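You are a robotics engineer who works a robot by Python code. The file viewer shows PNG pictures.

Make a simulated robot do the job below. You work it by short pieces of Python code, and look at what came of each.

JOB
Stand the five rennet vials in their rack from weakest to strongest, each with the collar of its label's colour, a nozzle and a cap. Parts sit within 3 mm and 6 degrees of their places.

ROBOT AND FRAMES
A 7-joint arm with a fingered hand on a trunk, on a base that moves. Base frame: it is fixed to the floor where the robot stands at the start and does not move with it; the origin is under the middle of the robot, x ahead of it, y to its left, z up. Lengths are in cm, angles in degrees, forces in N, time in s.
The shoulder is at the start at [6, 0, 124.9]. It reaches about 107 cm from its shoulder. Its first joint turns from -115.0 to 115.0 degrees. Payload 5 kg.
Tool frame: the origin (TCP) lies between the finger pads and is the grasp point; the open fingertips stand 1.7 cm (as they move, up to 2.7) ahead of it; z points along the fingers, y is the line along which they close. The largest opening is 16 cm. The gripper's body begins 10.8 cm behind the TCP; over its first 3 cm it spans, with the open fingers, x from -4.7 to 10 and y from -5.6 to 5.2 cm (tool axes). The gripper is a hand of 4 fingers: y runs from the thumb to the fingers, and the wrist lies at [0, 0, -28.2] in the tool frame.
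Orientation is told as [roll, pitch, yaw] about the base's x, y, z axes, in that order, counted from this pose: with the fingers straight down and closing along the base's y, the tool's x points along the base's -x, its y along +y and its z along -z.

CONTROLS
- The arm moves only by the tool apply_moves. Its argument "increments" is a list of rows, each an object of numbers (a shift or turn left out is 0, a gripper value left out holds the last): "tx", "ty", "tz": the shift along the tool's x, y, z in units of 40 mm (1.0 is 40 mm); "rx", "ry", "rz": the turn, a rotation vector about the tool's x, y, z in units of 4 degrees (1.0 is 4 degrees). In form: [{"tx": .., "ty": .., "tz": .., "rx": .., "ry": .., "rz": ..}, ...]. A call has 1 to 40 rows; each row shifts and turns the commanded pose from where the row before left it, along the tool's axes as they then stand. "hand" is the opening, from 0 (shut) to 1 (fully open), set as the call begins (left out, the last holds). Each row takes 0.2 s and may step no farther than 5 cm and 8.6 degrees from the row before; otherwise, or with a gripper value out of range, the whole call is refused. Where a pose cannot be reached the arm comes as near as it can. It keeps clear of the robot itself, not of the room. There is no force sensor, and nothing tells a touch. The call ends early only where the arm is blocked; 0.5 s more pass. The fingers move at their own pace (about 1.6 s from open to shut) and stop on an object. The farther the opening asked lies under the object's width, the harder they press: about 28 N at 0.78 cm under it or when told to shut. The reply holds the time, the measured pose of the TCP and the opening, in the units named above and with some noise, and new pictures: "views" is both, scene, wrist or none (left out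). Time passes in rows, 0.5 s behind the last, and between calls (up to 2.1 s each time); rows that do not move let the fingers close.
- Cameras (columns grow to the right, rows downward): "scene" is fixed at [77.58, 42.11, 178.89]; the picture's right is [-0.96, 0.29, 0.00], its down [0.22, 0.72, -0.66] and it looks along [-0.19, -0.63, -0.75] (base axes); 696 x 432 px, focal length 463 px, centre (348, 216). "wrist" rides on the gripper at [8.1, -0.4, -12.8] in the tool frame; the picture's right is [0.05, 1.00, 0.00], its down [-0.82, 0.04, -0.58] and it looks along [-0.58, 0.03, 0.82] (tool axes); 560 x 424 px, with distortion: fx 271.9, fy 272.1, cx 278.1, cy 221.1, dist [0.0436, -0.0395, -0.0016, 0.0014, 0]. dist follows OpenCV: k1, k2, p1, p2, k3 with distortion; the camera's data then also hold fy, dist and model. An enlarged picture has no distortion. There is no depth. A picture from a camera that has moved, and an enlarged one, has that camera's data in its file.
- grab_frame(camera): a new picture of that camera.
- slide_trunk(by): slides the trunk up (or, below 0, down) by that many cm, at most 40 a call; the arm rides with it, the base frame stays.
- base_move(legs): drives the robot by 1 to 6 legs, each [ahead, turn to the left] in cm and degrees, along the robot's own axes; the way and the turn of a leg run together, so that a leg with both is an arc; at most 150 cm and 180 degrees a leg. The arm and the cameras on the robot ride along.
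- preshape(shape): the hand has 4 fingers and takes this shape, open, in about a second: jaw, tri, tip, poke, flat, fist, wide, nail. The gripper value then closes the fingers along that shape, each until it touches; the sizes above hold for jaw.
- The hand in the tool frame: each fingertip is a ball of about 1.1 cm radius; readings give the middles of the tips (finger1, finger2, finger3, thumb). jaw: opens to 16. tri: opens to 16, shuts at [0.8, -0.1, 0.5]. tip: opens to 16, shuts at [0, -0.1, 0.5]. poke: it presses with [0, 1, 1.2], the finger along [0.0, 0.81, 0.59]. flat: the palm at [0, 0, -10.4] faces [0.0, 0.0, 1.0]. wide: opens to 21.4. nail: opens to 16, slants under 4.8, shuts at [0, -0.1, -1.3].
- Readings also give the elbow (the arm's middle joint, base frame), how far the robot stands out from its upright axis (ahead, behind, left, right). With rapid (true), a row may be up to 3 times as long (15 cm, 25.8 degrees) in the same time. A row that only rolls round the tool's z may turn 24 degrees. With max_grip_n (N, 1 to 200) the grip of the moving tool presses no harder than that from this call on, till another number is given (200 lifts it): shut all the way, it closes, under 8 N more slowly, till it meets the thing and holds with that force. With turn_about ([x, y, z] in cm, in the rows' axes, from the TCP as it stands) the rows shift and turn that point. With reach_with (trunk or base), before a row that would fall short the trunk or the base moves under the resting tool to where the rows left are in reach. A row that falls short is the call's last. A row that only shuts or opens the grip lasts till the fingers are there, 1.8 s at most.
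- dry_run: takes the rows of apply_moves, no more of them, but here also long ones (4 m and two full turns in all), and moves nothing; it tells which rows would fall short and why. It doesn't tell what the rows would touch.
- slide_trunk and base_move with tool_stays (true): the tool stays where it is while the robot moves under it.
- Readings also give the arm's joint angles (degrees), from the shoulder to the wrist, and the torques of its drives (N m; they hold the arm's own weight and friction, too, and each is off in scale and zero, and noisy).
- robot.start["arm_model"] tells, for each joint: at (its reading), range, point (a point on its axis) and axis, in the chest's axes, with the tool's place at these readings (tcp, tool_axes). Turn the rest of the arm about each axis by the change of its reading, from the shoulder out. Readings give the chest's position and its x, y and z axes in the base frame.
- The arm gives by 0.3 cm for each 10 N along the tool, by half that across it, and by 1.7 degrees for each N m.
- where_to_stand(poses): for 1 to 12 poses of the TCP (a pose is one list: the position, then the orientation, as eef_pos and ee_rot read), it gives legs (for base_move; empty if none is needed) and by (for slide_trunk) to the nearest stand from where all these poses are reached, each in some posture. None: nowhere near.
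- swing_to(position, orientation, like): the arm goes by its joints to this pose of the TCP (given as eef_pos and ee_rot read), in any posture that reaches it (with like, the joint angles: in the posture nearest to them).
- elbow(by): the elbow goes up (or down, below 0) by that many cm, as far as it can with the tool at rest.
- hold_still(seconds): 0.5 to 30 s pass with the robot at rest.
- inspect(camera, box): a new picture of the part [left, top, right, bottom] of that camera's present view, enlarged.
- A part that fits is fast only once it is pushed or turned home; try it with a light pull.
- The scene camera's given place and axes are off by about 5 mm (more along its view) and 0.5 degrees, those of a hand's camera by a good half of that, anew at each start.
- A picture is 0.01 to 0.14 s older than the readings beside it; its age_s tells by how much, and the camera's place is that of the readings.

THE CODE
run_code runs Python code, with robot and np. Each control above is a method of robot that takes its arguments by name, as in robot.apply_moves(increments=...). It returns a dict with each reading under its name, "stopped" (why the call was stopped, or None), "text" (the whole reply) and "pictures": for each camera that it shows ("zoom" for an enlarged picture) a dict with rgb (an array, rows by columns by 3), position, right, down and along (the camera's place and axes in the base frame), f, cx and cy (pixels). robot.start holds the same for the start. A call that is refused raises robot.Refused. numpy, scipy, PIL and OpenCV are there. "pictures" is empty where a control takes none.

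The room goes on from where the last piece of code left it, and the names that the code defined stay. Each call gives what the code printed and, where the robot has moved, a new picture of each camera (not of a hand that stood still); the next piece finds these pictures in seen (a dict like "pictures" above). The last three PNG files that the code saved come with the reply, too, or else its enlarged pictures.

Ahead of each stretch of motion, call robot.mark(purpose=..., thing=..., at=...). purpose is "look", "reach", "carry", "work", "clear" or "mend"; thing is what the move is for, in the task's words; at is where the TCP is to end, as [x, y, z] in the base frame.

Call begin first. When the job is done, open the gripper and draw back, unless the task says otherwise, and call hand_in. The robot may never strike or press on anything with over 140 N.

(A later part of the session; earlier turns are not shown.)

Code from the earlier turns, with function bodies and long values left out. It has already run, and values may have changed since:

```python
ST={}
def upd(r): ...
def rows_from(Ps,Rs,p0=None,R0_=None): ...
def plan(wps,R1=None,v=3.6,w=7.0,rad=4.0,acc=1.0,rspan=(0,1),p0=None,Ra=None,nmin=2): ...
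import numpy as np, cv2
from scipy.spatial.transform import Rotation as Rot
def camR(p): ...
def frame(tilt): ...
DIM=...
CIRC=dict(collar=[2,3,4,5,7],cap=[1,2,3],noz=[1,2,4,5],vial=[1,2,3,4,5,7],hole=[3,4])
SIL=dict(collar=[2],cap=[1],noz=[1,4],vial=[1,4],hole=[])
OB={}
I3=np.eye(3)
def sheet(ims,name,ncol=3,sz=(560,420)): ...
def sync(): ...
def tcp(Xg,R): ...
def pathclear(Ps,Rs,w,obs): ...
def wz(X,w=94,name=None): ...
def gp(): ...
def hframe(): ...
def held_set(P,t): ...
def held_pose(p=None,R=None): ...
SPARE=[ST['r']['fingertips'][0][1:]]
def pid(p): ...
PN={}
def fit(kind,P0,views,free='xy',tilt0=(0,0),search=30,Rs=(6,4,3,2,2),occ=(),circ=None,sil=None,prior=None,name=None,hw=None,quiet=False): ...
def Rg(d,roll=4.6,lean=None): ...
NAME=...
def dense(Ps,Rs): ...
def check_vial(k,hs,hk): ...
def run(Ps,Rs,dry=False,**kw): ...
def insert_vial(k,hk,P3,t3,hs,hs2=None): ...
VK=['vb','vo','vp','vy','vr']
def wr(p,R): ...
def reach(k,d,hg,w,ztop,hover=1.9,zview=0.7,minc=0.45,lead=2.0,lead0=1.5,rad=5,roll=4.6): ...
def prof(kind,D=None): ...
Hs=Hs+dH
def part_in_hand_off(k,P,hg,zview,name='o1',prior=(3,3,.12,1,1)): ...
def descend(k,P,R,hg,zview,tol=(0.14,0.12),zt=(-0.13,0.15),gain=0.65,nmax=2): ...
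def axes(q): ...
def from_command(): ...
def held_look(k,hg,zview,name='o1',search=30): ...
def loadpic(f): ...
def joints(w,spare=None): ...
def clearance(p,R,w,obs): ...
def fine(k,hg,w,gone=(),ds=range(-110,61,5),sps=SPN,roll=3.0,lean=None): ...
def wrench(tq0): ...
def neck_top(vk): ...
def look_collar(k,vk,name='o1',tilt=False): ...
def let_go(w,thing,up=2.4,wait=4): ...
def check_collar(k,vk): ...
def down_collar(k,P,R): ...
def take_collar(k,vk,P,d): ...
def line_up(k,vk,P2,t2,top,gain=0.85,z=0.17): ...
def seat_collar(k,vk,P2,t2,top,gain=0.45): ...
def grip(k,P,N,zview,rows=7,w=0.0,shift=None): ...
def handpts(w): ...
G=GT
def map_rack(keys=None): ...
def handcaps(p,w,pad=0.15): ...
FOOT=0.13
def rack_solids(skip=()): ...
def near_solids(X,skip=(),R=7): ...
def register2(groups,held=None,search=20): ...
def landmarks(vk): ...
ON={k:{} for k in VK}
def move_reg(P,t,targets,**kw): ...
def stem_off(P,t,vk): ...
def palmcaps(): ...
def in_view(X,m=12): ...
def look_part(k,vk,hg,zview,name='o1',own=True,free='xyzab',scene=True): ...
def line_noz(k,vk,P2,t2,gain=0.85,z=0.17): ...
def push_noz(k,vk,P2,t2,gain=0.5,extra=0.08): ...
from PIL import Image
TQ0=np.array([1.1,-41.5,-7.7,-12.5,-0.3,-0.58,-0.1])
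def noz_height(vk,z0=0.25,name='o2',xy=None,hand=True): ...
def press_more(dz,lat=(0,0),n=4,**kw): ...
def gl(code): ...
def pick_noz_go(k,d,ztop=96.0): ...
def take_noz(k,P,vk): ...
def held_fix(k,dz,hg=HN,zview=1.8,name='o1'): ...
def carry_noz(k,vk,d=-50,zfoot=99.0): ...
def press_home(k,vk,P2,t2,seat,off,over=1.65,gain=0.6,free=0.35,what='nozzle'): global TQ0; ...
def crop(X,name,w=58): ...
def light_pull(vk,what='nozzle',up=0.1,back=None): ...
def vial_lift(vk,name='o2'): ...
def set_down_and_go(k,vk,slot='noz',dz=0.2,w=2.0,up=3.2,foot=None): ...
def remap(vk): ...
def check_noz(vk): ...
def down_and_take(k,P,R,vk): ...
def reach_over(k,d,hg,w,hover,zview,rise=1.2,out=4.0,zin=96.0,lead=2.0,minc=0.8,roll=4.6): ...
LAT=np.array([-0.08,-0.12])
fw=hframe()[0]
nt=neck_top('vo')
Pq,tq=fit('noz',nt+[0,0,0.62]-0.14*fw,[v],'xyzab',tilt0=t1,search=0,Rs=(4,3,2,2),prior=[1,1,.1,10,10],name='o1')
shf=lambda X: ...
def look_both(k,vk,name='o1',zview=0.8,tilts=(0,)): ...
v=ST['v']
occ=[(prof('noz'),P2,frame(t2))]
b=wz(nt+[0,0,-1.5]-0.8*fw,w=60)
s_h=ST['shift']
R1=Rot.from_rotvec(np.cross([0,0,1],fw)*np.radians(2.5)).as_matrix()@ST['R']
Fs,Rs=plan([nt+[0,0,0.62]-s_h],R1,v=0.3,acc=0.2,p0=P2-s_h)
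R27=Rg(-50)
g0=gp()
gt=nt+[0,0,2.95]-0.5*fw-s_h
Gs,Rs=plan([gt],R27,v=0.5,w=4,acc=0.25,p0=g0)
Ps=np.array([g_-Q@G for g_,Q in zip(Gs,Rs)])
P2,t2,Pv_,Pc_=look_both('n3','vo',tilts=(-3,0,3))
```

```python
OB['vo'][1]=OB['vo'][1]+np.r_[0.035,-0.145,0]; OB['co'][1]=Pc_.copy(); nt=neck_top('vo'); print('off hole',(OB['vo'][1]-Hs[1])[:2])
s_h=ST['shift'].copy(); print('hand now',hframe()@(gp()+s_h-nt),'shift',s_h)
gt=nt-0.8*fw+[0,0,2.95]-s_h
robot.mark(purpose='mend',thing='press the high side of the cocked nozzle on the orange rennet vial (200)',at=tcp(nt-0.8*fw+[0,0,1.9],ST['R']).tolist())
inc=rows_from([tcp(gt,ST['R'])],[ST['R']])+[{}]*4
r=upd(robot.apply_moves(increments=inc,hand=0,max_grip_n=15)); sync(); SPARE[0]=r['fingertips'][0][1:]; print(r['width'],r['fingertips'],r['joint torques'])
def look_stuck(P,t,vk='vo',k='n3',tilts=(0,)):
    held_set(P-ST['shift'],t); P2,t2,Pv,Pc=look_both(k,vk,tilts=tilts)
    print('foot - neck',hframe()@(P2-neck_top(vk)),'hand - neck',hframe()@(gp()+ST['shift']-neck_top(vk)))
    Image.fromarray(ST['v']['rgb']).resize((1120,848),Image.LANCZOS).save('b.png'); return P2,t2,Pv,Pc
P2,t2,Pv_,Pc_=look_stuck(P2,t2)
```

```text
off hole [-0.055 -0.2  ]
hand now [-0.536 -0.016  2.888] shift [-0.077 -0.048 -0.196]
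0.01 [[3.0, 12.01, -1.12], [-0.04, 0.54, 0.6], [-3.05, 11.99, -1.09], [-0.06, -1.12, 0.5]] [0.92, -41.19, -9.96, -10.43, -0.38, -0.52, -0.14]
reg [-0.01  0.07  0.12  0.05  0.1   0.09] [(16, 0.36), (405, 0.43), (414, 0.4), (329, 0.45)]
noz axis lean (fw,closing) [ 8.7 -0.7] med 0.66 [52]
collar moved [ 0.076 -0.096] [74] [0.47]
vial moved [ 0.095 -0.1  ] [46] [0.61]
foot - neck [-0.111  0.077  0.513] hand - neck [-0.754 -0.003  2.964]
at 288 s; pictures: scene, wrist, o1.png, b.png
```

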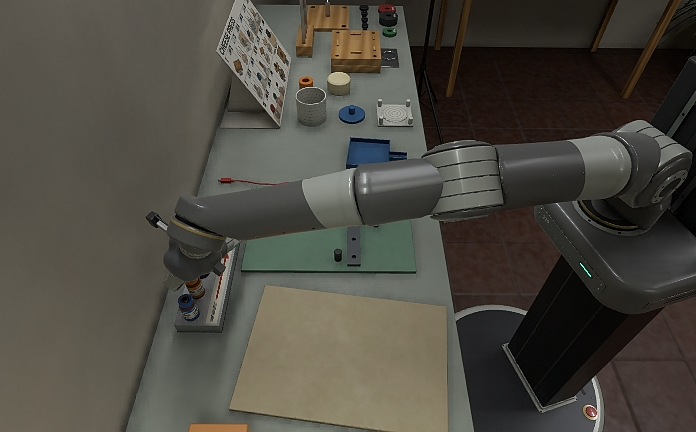

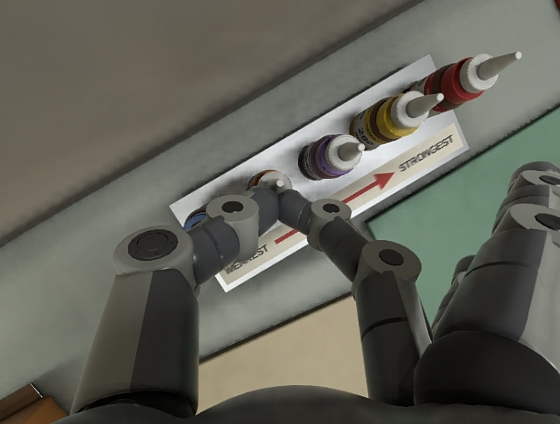

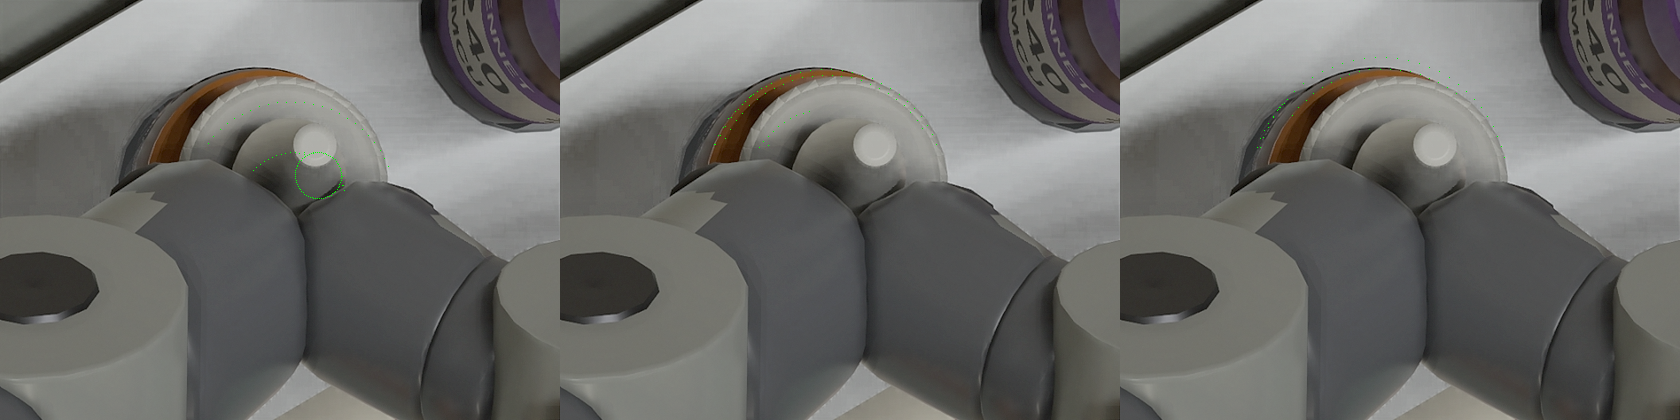

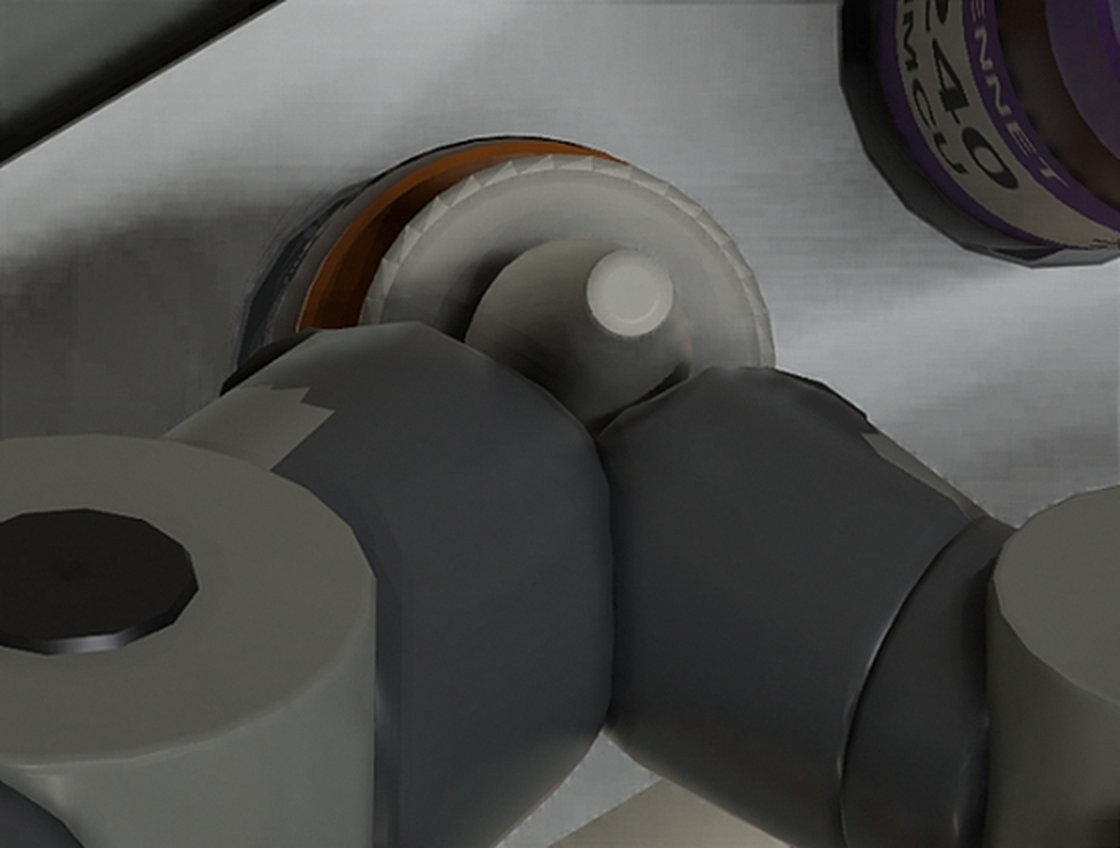

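```python
TQ0=np.array(ST['r']['joint torques']); p_=ST['p'].copy()
Ps,Rs=plan([p_-0.27*fw+[0,0,-0.45],p_-0.36*fw+np.r_[LAT*0.5,-1.45]],v=0.4,acc=0.2,rad=0.1); run(Ps,Rs)
w_=wrench(TQ0); print('force',w_[0].round(2),w_[1][0].sum().round(1),ST['r']['fingertips'])
def look_tip(vk='vo',z=0.4,t_fw=(0,4,8),name='o1'):
    """nozzle pose from the edges that the fingers leave free, with the foot held on the neck"""
    nt=neck_top(vk); v=wz(nt+[0,0,1.0]); gs=[(wz(OB[j][1]+[0,0,8]),landmarks(j)) for j in VK if j!=vk and in_view(OB[j][1]+[0,0,8])]
    register2(gs,(prof('noz'),nt+[0,0,z],I3)); n=PN[pid(v)]; ST['shift']=camR(v).T@(n[:3]+np.cross(np.radians(n[3:]),camR(v)@(nt-v['position'])))
    f_=hframe()[0]; res=[]
    for tt in t_fw:
        for df in (-0.15,0,0.15):
            try: P,t=fit('noz',nt+[0,0,z]+df*f_,[v],'xyzab',tilt0=np.array([-tt*f_[1],tt*f_[0]]),search=0,Rs=(10,6,4,3,2),quiet=True,prior=[1,1,.1,8,8])
            except RuntimeError: continue
            res.append((-ST['fit']['inl'][0]*ST['fit']['n'][0],P,t,ST['ims'][0],ST['fit']['med'][0]))
    res.sort(key=lambda r:r[0])
    for r in res[:3]: print('  score',round(-r[0]),'foot',(hframe()@(r[1]-nt)).round(2),'lean',np.degrees(hframe()@frame(r[2])[:,2])[:2].round(1),round(r[4],2))
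    print('hand - neck',hframe()@(gp()+ST['shift']-nt))
    Image.fromarray(np.array(res[0][3])).resize((1120,848),Image.LANCZOS).save(name+'.png'); return res[0][1],res[0][2]
P2,t2=look_tip(); crop(nt,'a')
```

```text
n 6 err [-0.048  0.37   0.532] [-0.255 -0.227 -0.038] w 0.01 q [-9.6, 71.9, -41.2, 51.4, 6.3, 55.0, 111.9]
force [0.79 7.87 4.39 3.15 0.64 0.41 0.12] 9.4 [[3.01, 11.11, -0.48], [0.01, 0.78, 0.56], [-2.98, 11.21, -0.47], [-0.03, -1.21, 0.45]]
reg [ 0.06 -0.05  0.03  0.12  0.06  0.01] [(69, 0.33), (403, 0.52), (411, 0.42), (314, 0.38)]
  score 69 foot [ 0.06 -0.01  0.4 ] lean [-2.1 -0.9] 0.91
  score 66 foot [-0.03 -0.06  0.41] lean [-1.1  0. ] 0.88
  score 64 foot [-0.02 -0.04  0.4 ] lean [9.1 1.9] 0.65
hand - neck [-1.25  -0.096  2.129]
at 290 s; pictures: scene, wrist, o1.png, a.png
```

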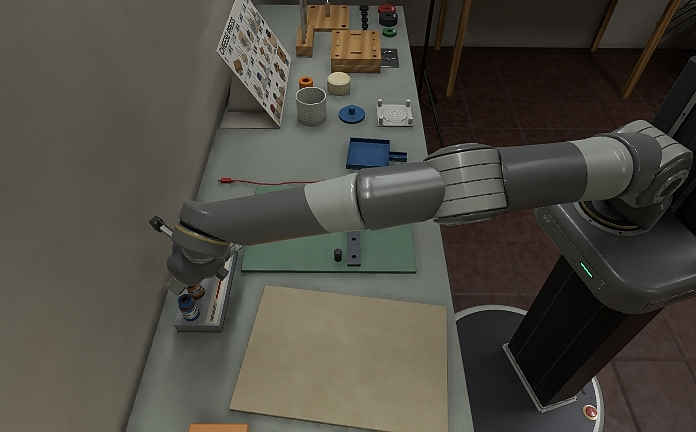

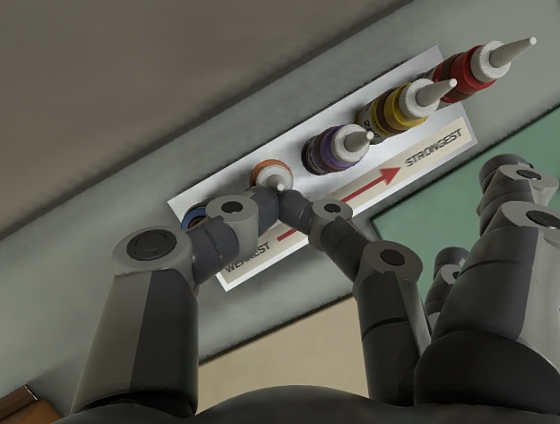

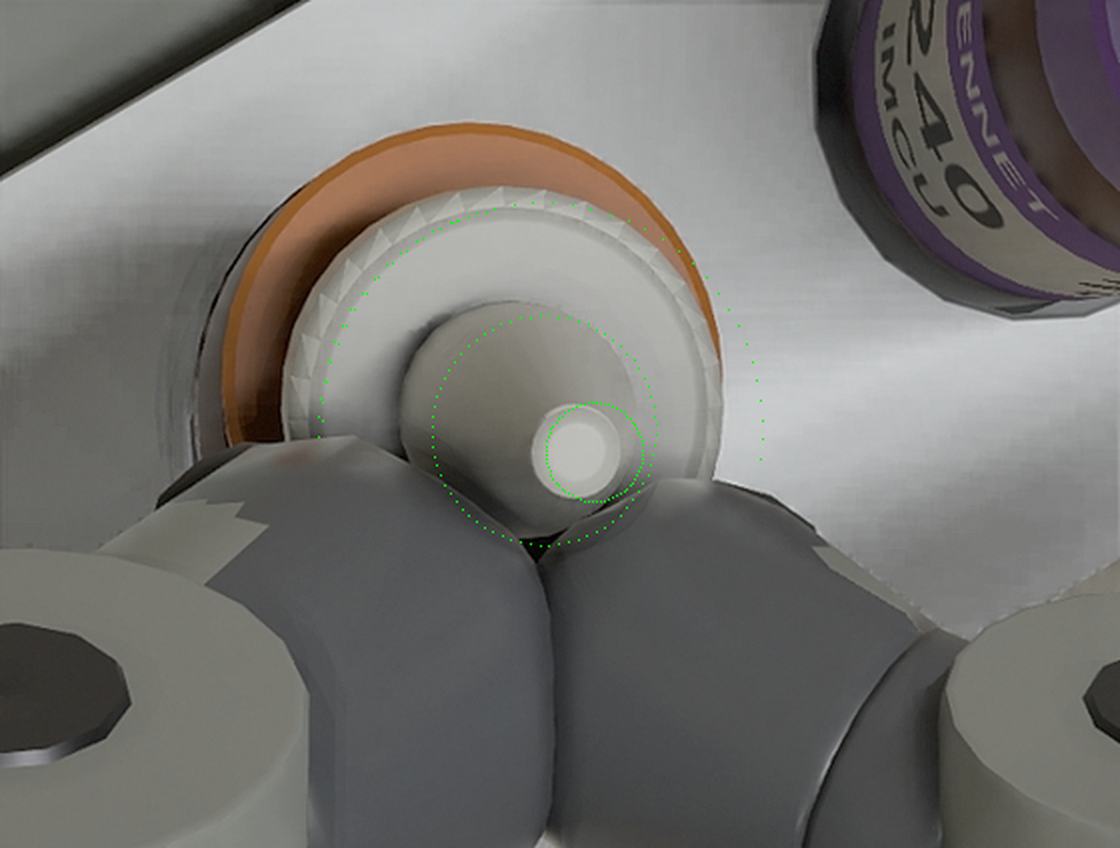

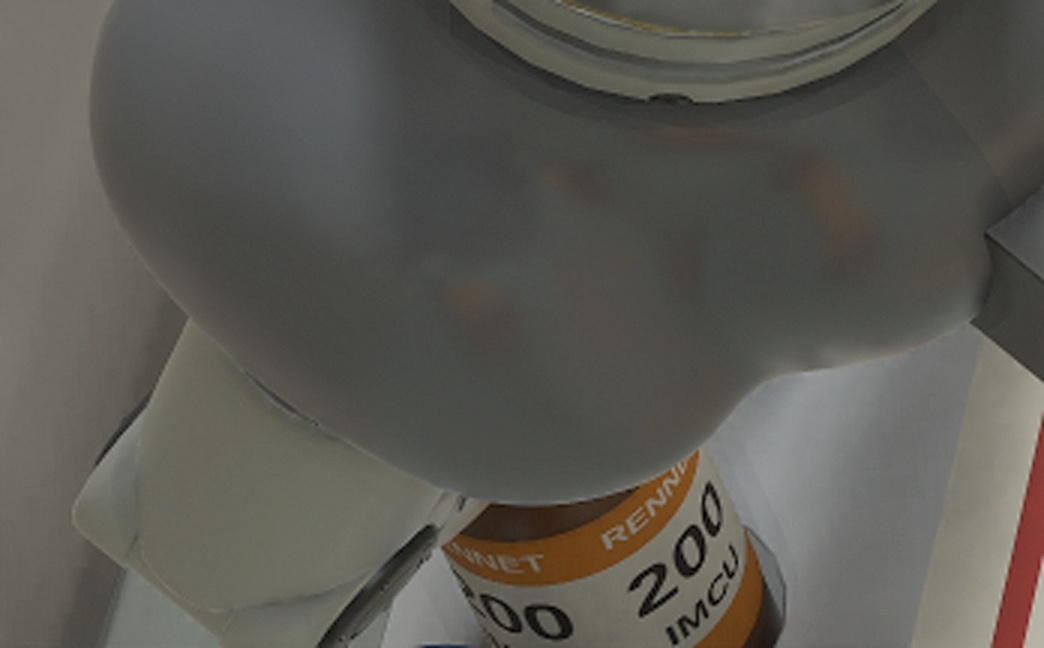

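```python
cl=hframe()[1]; v=wz(nt+[0,0,1.0]); gs=[(wz(OB[j][1]+[0,0,8]),landmarks(j)) for j in VK if j!='vo' and in_view(OB[j][1]+[0,0,8])]
register2(gs,(prof('noz'),nt+[0,0,.4],I3))
for tt in (-4,-2):
    P2,t2=fit('noz',nt+[0,0,0.4]+0.12*fw-0.18*cl,[v],'xyzab',tilt0=np.array([-tt*fw[1],tt*fw[0]]),search=6,Rs=(6,4,3,2),quiet=True,prior=[1,1,.15,8,8],name='o1')
    print(ST['fit'],'foot',(hframe()@(P2-nt)).round(2),'lean',np.degrees(hframe()@frame(t2)[:,2])[:2].round(1))
Pc_,_=fit('collar',OB['co'][1]+(P2-nt)*[1,1,0],[v],'xy',search=8,occ=[(prof('noz'),P2,frame(t2))],quiet=True); print('collar moved',hframe()@(Pc_-OB['co'][1]),ST['fit'])
```

```text
reg [ 0.07 -0.05  0.03  0.12  0.06  0.01] [(69, 0.5), (406, 0.53), (412, 0.47), (314, 0.37)]
{'med': [0.6316261882199034], 'inl': [0.6961325966850829], 'n': [181]} foot [ 0.17 -0.21  0.29] lean [-3.8  1.7]
{'med': [0.7861569526362201], 'inl': [0.6028368794326241], 'n': [141]} foot [ 0.15 -0.23  0.42] lean [-2.4  0.4]
collar moved [ 0.208 -0.303  0.   ] {'med': [0.5631058408476886], 'inl': [0.6956521739130435], 'n': [46]}
at 290 s; pictures: o1.png
```

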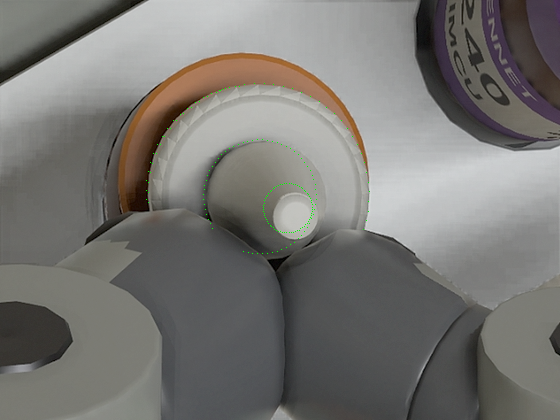

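```python
n_=PN[pid(v)]; s_h=camR(v).T@(n_[:3]+np.cross(np.radians(n_[3:]),camR(v)@(nt-v['position'])))
pm=ST['p'].copy(); from_command()
Ps,Rs=plan([pm+[0,0,0.5]-0.05*fw],v=0.6,acc=0.4); run(Ps,Rs)
gt=nt+0.08*fw-0.1*cl+[0,0,2.4]-s_h
Ps,Rs=plan([tcp(gt,ST['R'])],v=0.5,acc=0.3)
run(np.r_[[ST['p']]*3,Ps],[ST['R']]*3+Rs,hand=2.0/16,max_grip_n=5); SPARE[0]=(12.3,-1.35)
ST['shift']=s_h
P2,t2,Pv_,Pc_=look_stuck(nt+[0,0,0.3]+0.08*fw-0.1*cl,np.array([4*fw[1],-4*fw[0]]),tilts=(-2,0,2,4)); crop(nt,'a')
```

```text
n 3 err [-0.037  0.13   0.073] [ 0.043  0.114 -0.047] w 0.01 q [-10.0, 71.1, -41.3, 52.1, 6.1, 55.7, 111.5]
n 8 err [ 0.036 -0.085 -0.174] [-0.03   0.015  0.035] w 1.99 q [-7.3, 73.7, -41.2, 46.4, 5.6, 58.3, 110.8]
reg [-0.01  0.01  0.04  0.14  0.08  0.09] [(401, 0.4), (412, 0.36), (328, 0.39)]
noz axis lean (fw,closing) [-5.9  0.6] med 0.67 [128, 79, 103, 78]
collar moved [0.1   0.027] [83] [0.2]
vial moved [0.127 0.111] [59] [0.89]
foot - neck [-0.091 -0.111  0.235] hand - neck [ 0.109 -0.139  2.211]
at 293 s; pictures: scene, wrist, o1.png, b.png, a.png
```

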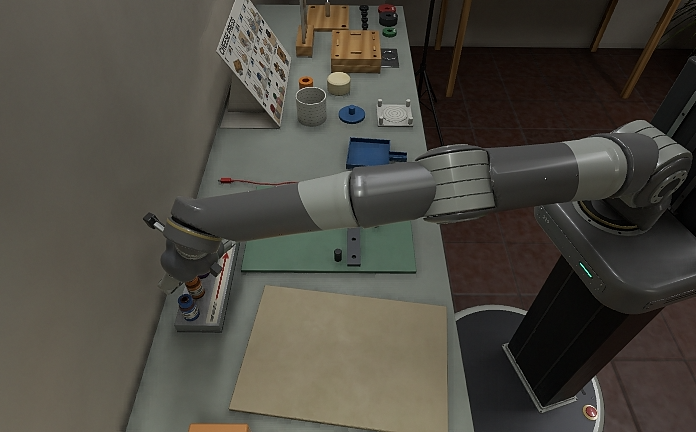

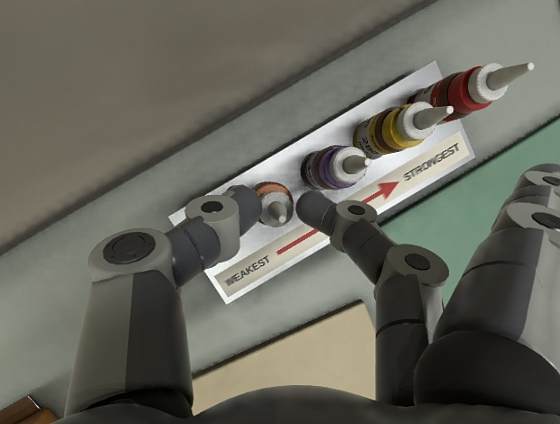

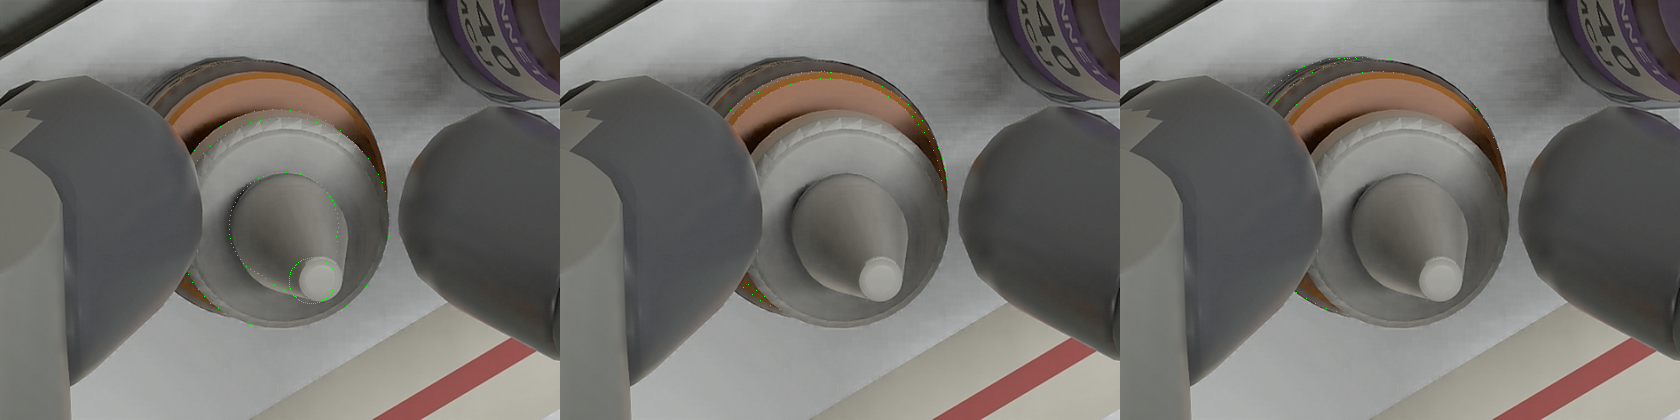

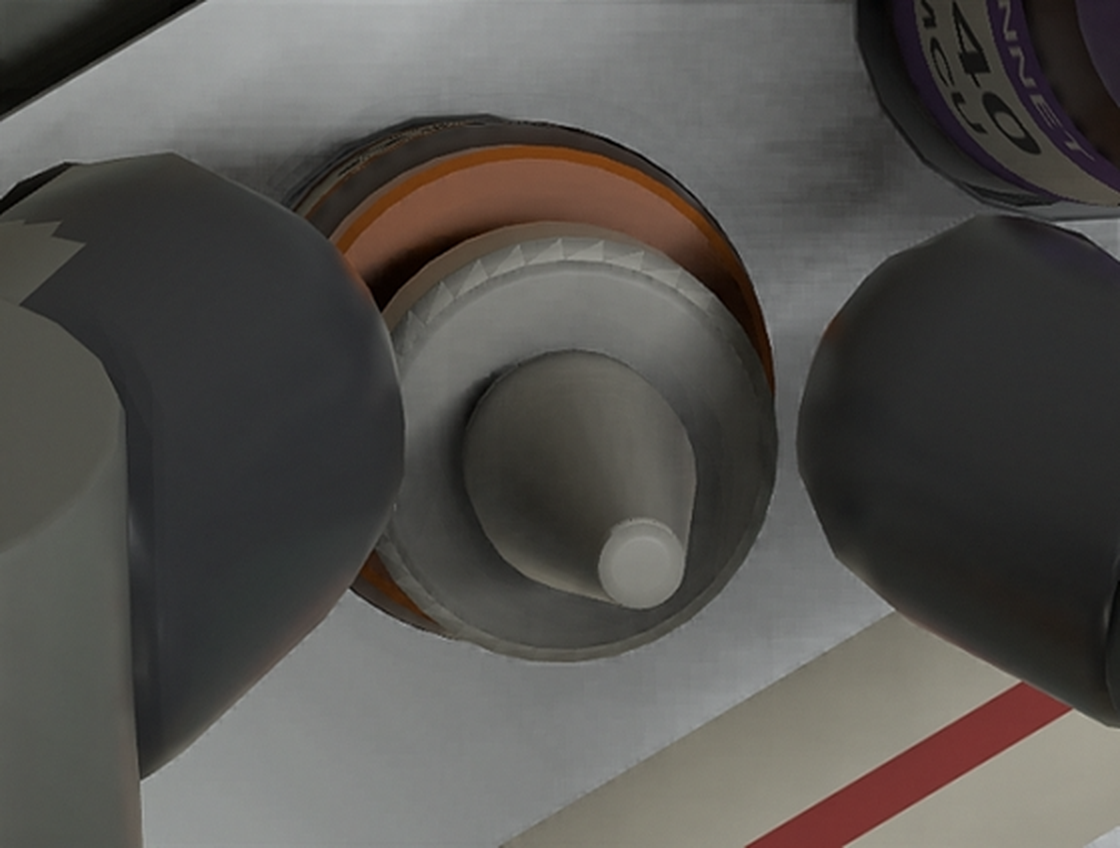

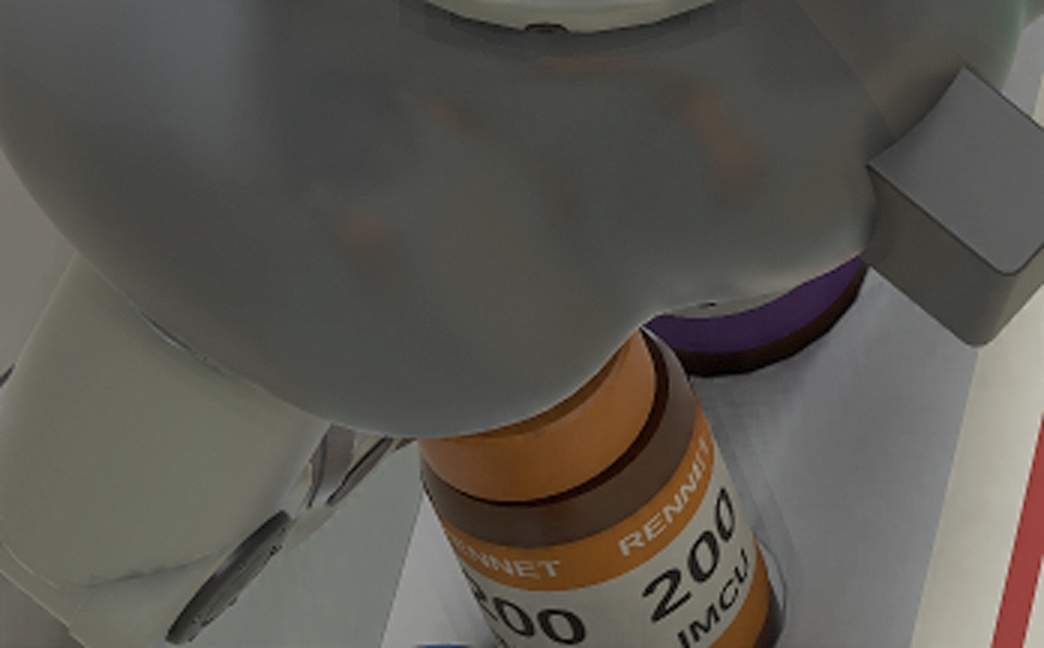

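```python
OB['vo'][1]=OB['vo'][1]+np.r_[0.115,0.07,0]; OB['co'][1]=Pc_.copy(); nt=neck_top('vo'); print('off hole',(OB['vo'][1]-Hs[1])[:2])
s_h=ST['shift'].copy(); g_=gp()+s_h; print('hand',hframe()@(g_-nt))
robot.mark(purpose='mend',thing='press the nozzle level and home on the orange rennet vial (200)',at=(ST['p']-[0,0,0.4]).tolist())
r=upd(robot.apply_moves(increments=[{}]*5,hand=0,max_grip_n=5)); sync(); SPARE[0]=r['fingertips'][0][1:]; print(r['width'],r['fingertips'],r['joint torques'])
P2,t2=look_tip(z=0.25,t_fw=(-8,-6,-4)); crop(nt,'a')
```

```text
off hole [ 0.06 -0.13]
hand [ 0.088 -0.006  2.211]
0.63 [[3.04, 10.52, -0.04], [-0.09, 1.19, 0.49], [-3.0, 10.25, 0.13], [0.02, -1.59, 0.37]] [0.83, -41.83, -8.33, -10.75, -0.39, -0.58, -0.15]
reg [-0.02  0.01  0.05  0.13  0.06  0.11] [(402, 0.41), (411, 0.4), (318, 0.44)]
  score 108 foot [-0.15 -0.08  0.22] lean [-5.6  1.2] 0.38
  score 108 foot [-0.15 -0.08  0.22] lean [-5.6  1.2] 0.38
  score 76 foot [-0.13 -0.08  0.24] lean [-7.6  1.9] 0.77
hand - neck [ 0.085 -0.047  2.228]
at 295 s; pictures: scene, wrist, o1.png, a.png
```

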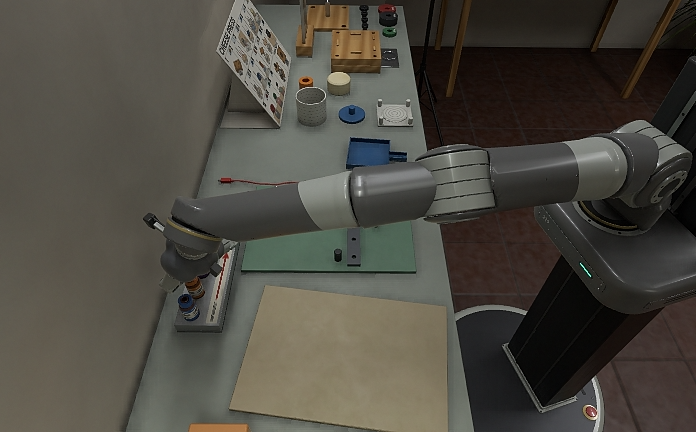

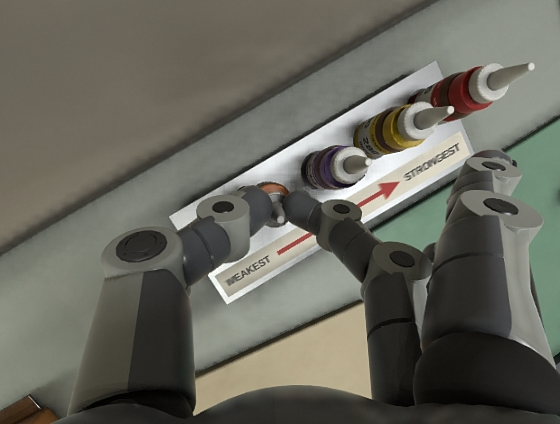

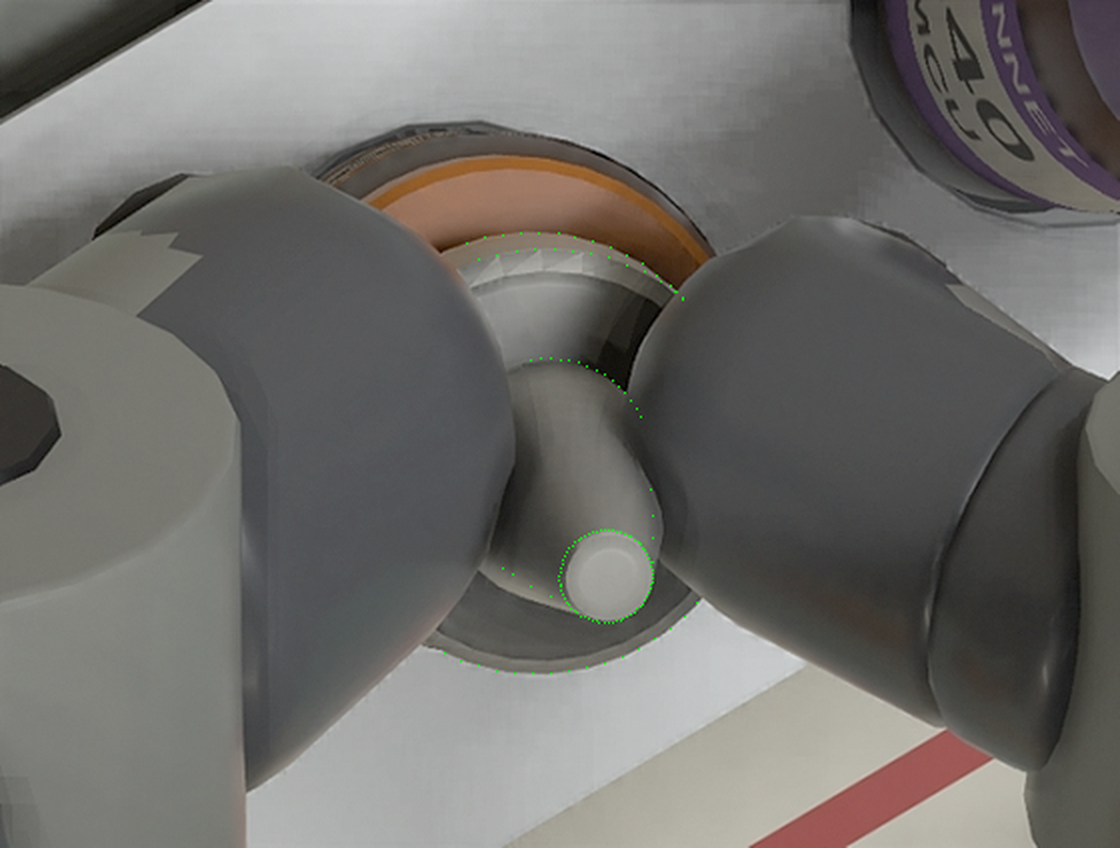

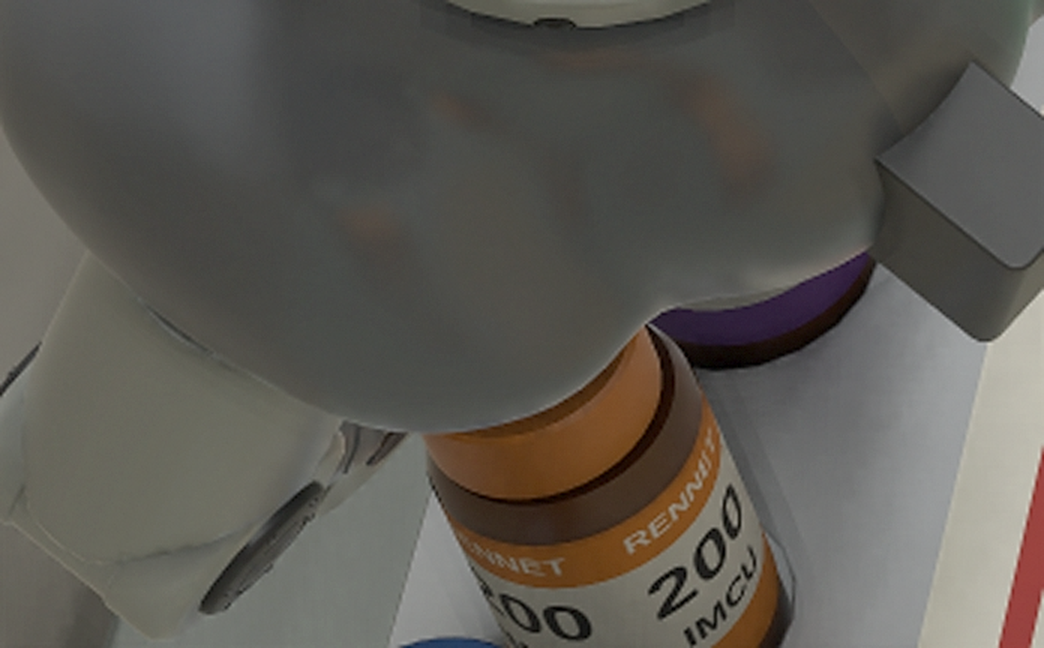

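```python
TQ0=np.array(ST['r']['joint torques']); p_=ST['p'].copy(); ST['seatp']=p_+0.15*fw+[0,0,-0.12]
Ps,Rs=plan([p_+0.15*fw+np.r_[-0.08,-0.08,-1.8]],v=0.5,acc=0.2); run(Ps,Rs)
w_=wrench(TQ0); print('force',w_[0].round(2),w_[1][0].sum().round(1),ST['r']['fingertips'])
P2,t2=look_tip(z=0.15,t_fw=(-6,-3,0,3)); crop(nt,'a')
```

```text
n 6 err [0.037 0.142 1.569] [-0.424 -0.589  0.313] w 0.85 q [-7.4, 73.9, -41.1, 47.0, 6.2, 56.5, 111.3]
force [ 0.95 18.84  7.19  9.82  1.64  2.34 -0.02] 25.4 [[3.04, 10.52, -0.04], [-0.09, 1.19, 0.49], [-3.01, 10.02, 0.21], [0.06, -1.47, 0.28]]
reg [ 0.04 -0.05  0.17  0.09 -0.05  0.12] [(400, 0.51), (414, 0.42), (317, 0.41)]
  score 105 foot [-0.14  0.02  0.13] lean [-3.   0.5] 0.4
  score 91 foot [-0.1  -0.06  0.14] lean [-3.8  2. ] 0.68
  score 78 foot [ 0.23 -0.07  0.15] lean [-2.3  1. ] 0.62
hand - neck [ 0.195 -0.029  1.874]
at 297 s; pictures: scene, wrist, o1.png, a.png
```

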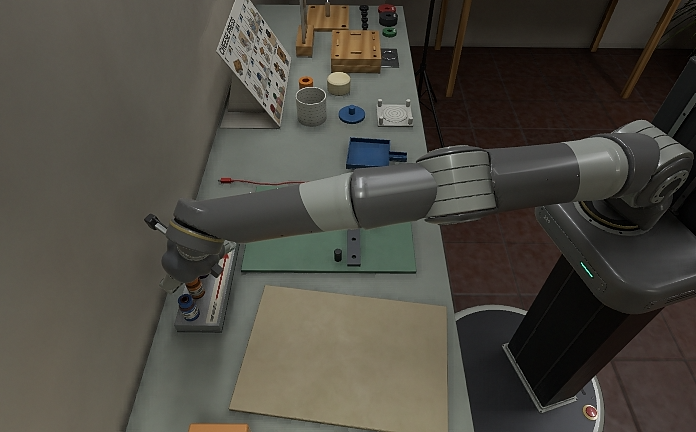

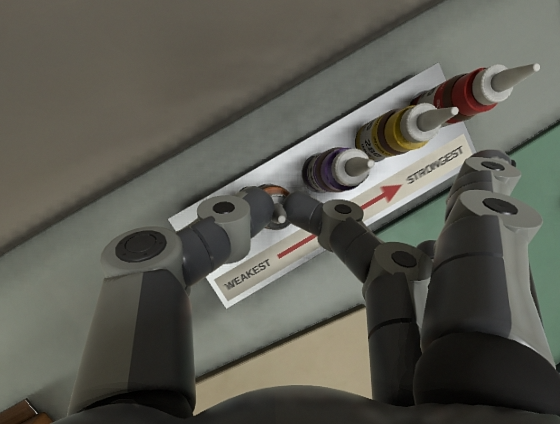

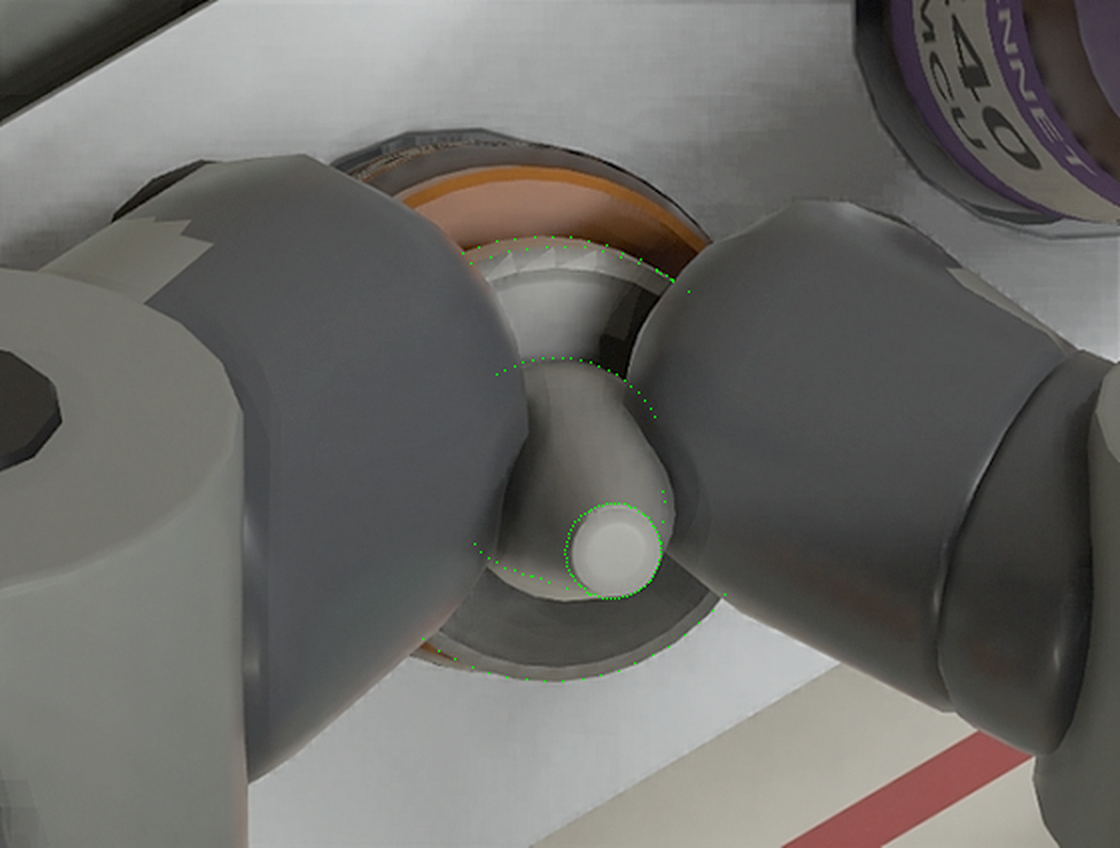

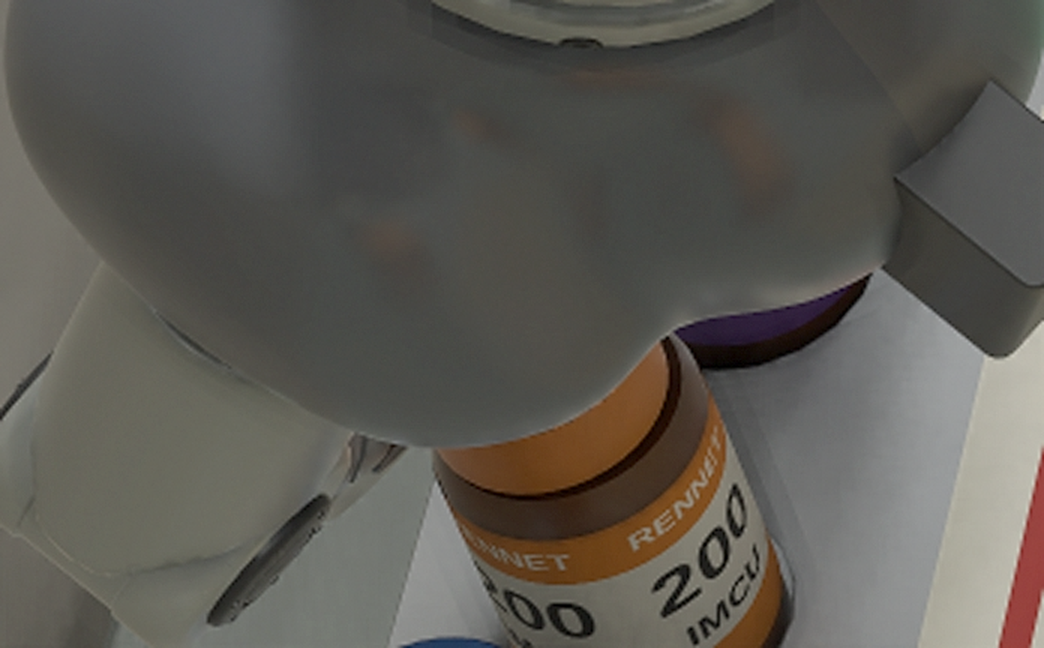

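```python
press_more(0.15,lat=(0.22*fw[0]+0.02,0.22*fw[1]+0.02),n=3)
P2,t2=look_tip(z=0.13,t_fw=(-4,-2,0,2)); crop(nt,'a')
v=wz(nt+[0,0,1.0]); Pc_,_=fit('collar',OB['co'][1],[v],'xy',search=8,occ=[(prof('noz'),P2,frame(t2))],quiet=True); print('collar moved',hframe()@(Pc_-OB['co'][1]),ST['fit'])
```

```text
n 3 err [0.071 0.232 1.556] [-0.372 -0.65   0.109] w 0.94 q [-7.0, 74.5, -41.1, 45.8, 6.0, 57.2, 111.3]
force [ 2.04 19.87  7.95  8.77  1.35  1.81 -0.06] 24.4 [-0.01, 1.32, 0.49] [0.06, -1.47, 0.28] [92.07, -21.62, 97.39]
reg [ 0.08 -0.02  0.08  0.09  0.05 -0.02] [(402, 0.49), (415, 0.37), (317, 0.36)]
  score 78 foot [-0.06  0.02  0.1 ] lean [-2.5  0. ] 0.63
  score 76 foot [-0.07  0.01  0.1 ] lean [-0.9  0.6] 0.96
  score 76 foot [-0.07  0.01  0.1 ] lean [-0.9  0.6] 0.96
hand - neck [ 0.356 -0.083  1.808]
collar moved [0.001 0.022 0.   ] {'med': [0.22216243237949995], 'inl': [0.92], 'n': [50]}
at 297 s; pictures: scene, wrist, o1.png, a.png
```

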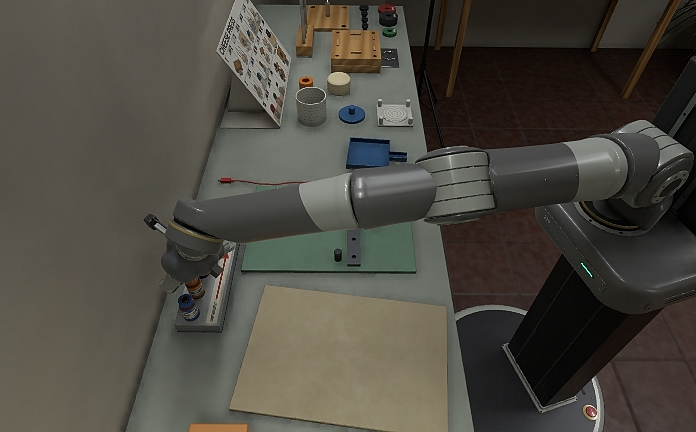

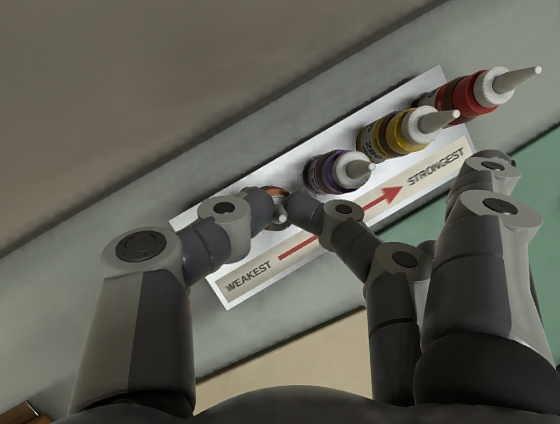

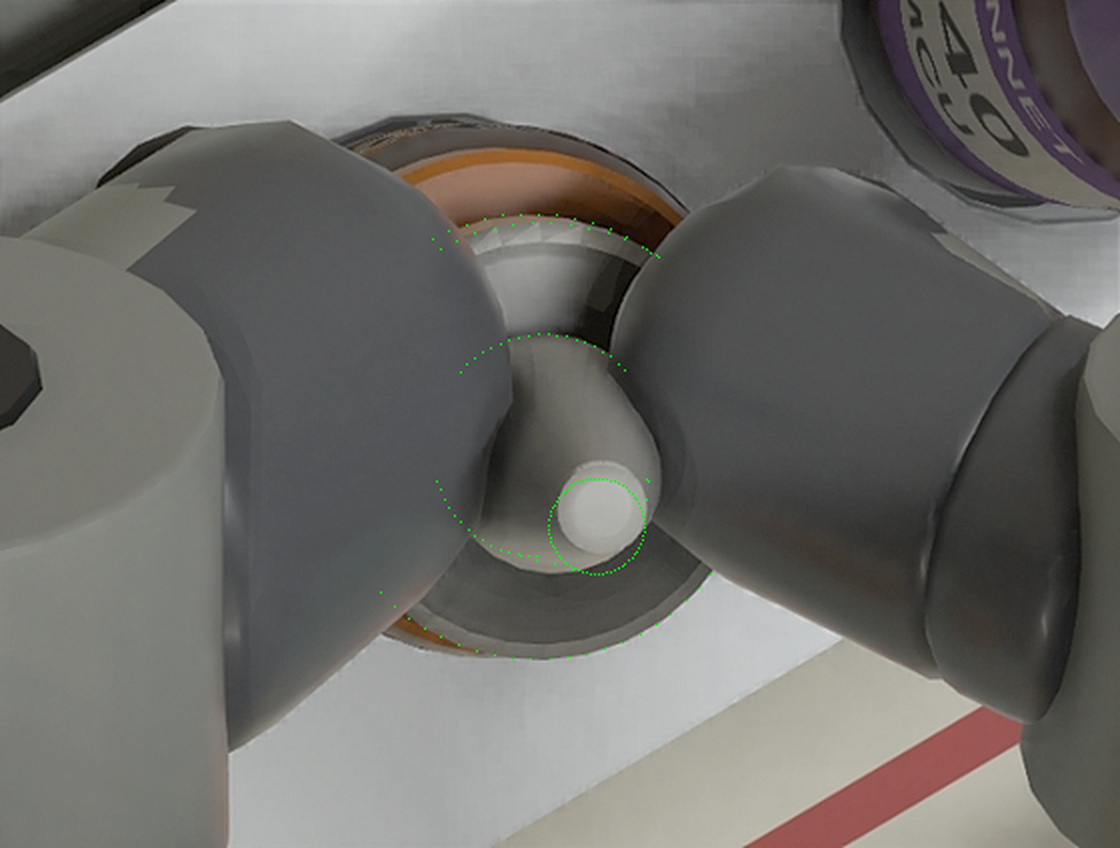

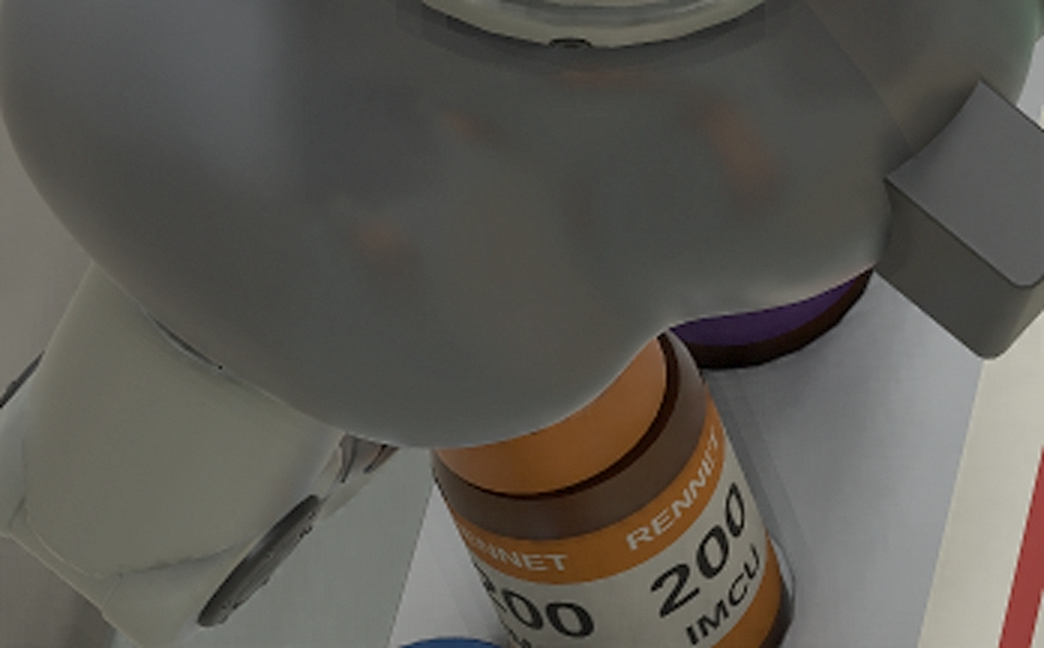

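```python
pm,Rm=ST['p'].copy(),ST['R'].copy(); from_command()
Ps,Rs=plan([np.r_[ST['p'][:2]+[0.03,0.12],pm[2]+0.22]],Rm,v=0.7,acc=0.45,nmin=3); run(Ps,Rs)
print('torque change',wrench(TQ0)[0].round(2))
let_go(2.0,'nozzle on the '+NAME['vo'],up=3.6,wait=3)
ON['vo']['noz']='n3'; OB['n3'][1]=neck_top('vo')+[0,0,FOOT]
remap('vo'); check_noz('vo')
ST['shift']=np.zeros(3); P2,t2,Pv_,Pc_=look_stuck(OB['n3'][1],np.zeros(2),tilts=(-2,0,2))
```

```text
n 4 err [-0.034  0.062  0.091] [ 0.012 -0.25   0.094] w 0.67 q [-7.6, 73.3, -41.1, 47.8, 6.3, 55.9, 111.4]
torque change [ 0.47  0.22 -1.73 -0.89 -0.14  0.03  0.11]
n 8 err [-0.125  0.08   0.087] [-0.064 -0.093  0.098] w 1.94 q [-8.2, 70.2, -41.8, 48.5, 5.2, 58.6, 109.6]
vo moved [-0.02  -0.002] off hole [ 0.04  -0.132] collar-vial [ 0.087 -0.043] 0.19 [0.25]
vo nozzle foot - neck top [-0.01 -0.    0.1 ] [0.44] [156]
reg [0.02 0.   0.08 0.09 0.05 0.16] [(404, 0.51), (412, 0.32), (426, 0.34)]
noz axis lean (fw,closing) [-0.4 -0. ] med 0.54 [120, 155, 110]
collar moved [-0.003 -0.012] [101] [0.29]
vial moved [ 0.001 -0.016] [74] [0.42]
foot - neck [-0.008  0.019  0.05 ] hand - neck [ 0.202 -0.015  5.804]
at 302 s; pictures: scene, wrist, a.png, o1.png, b.png
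```

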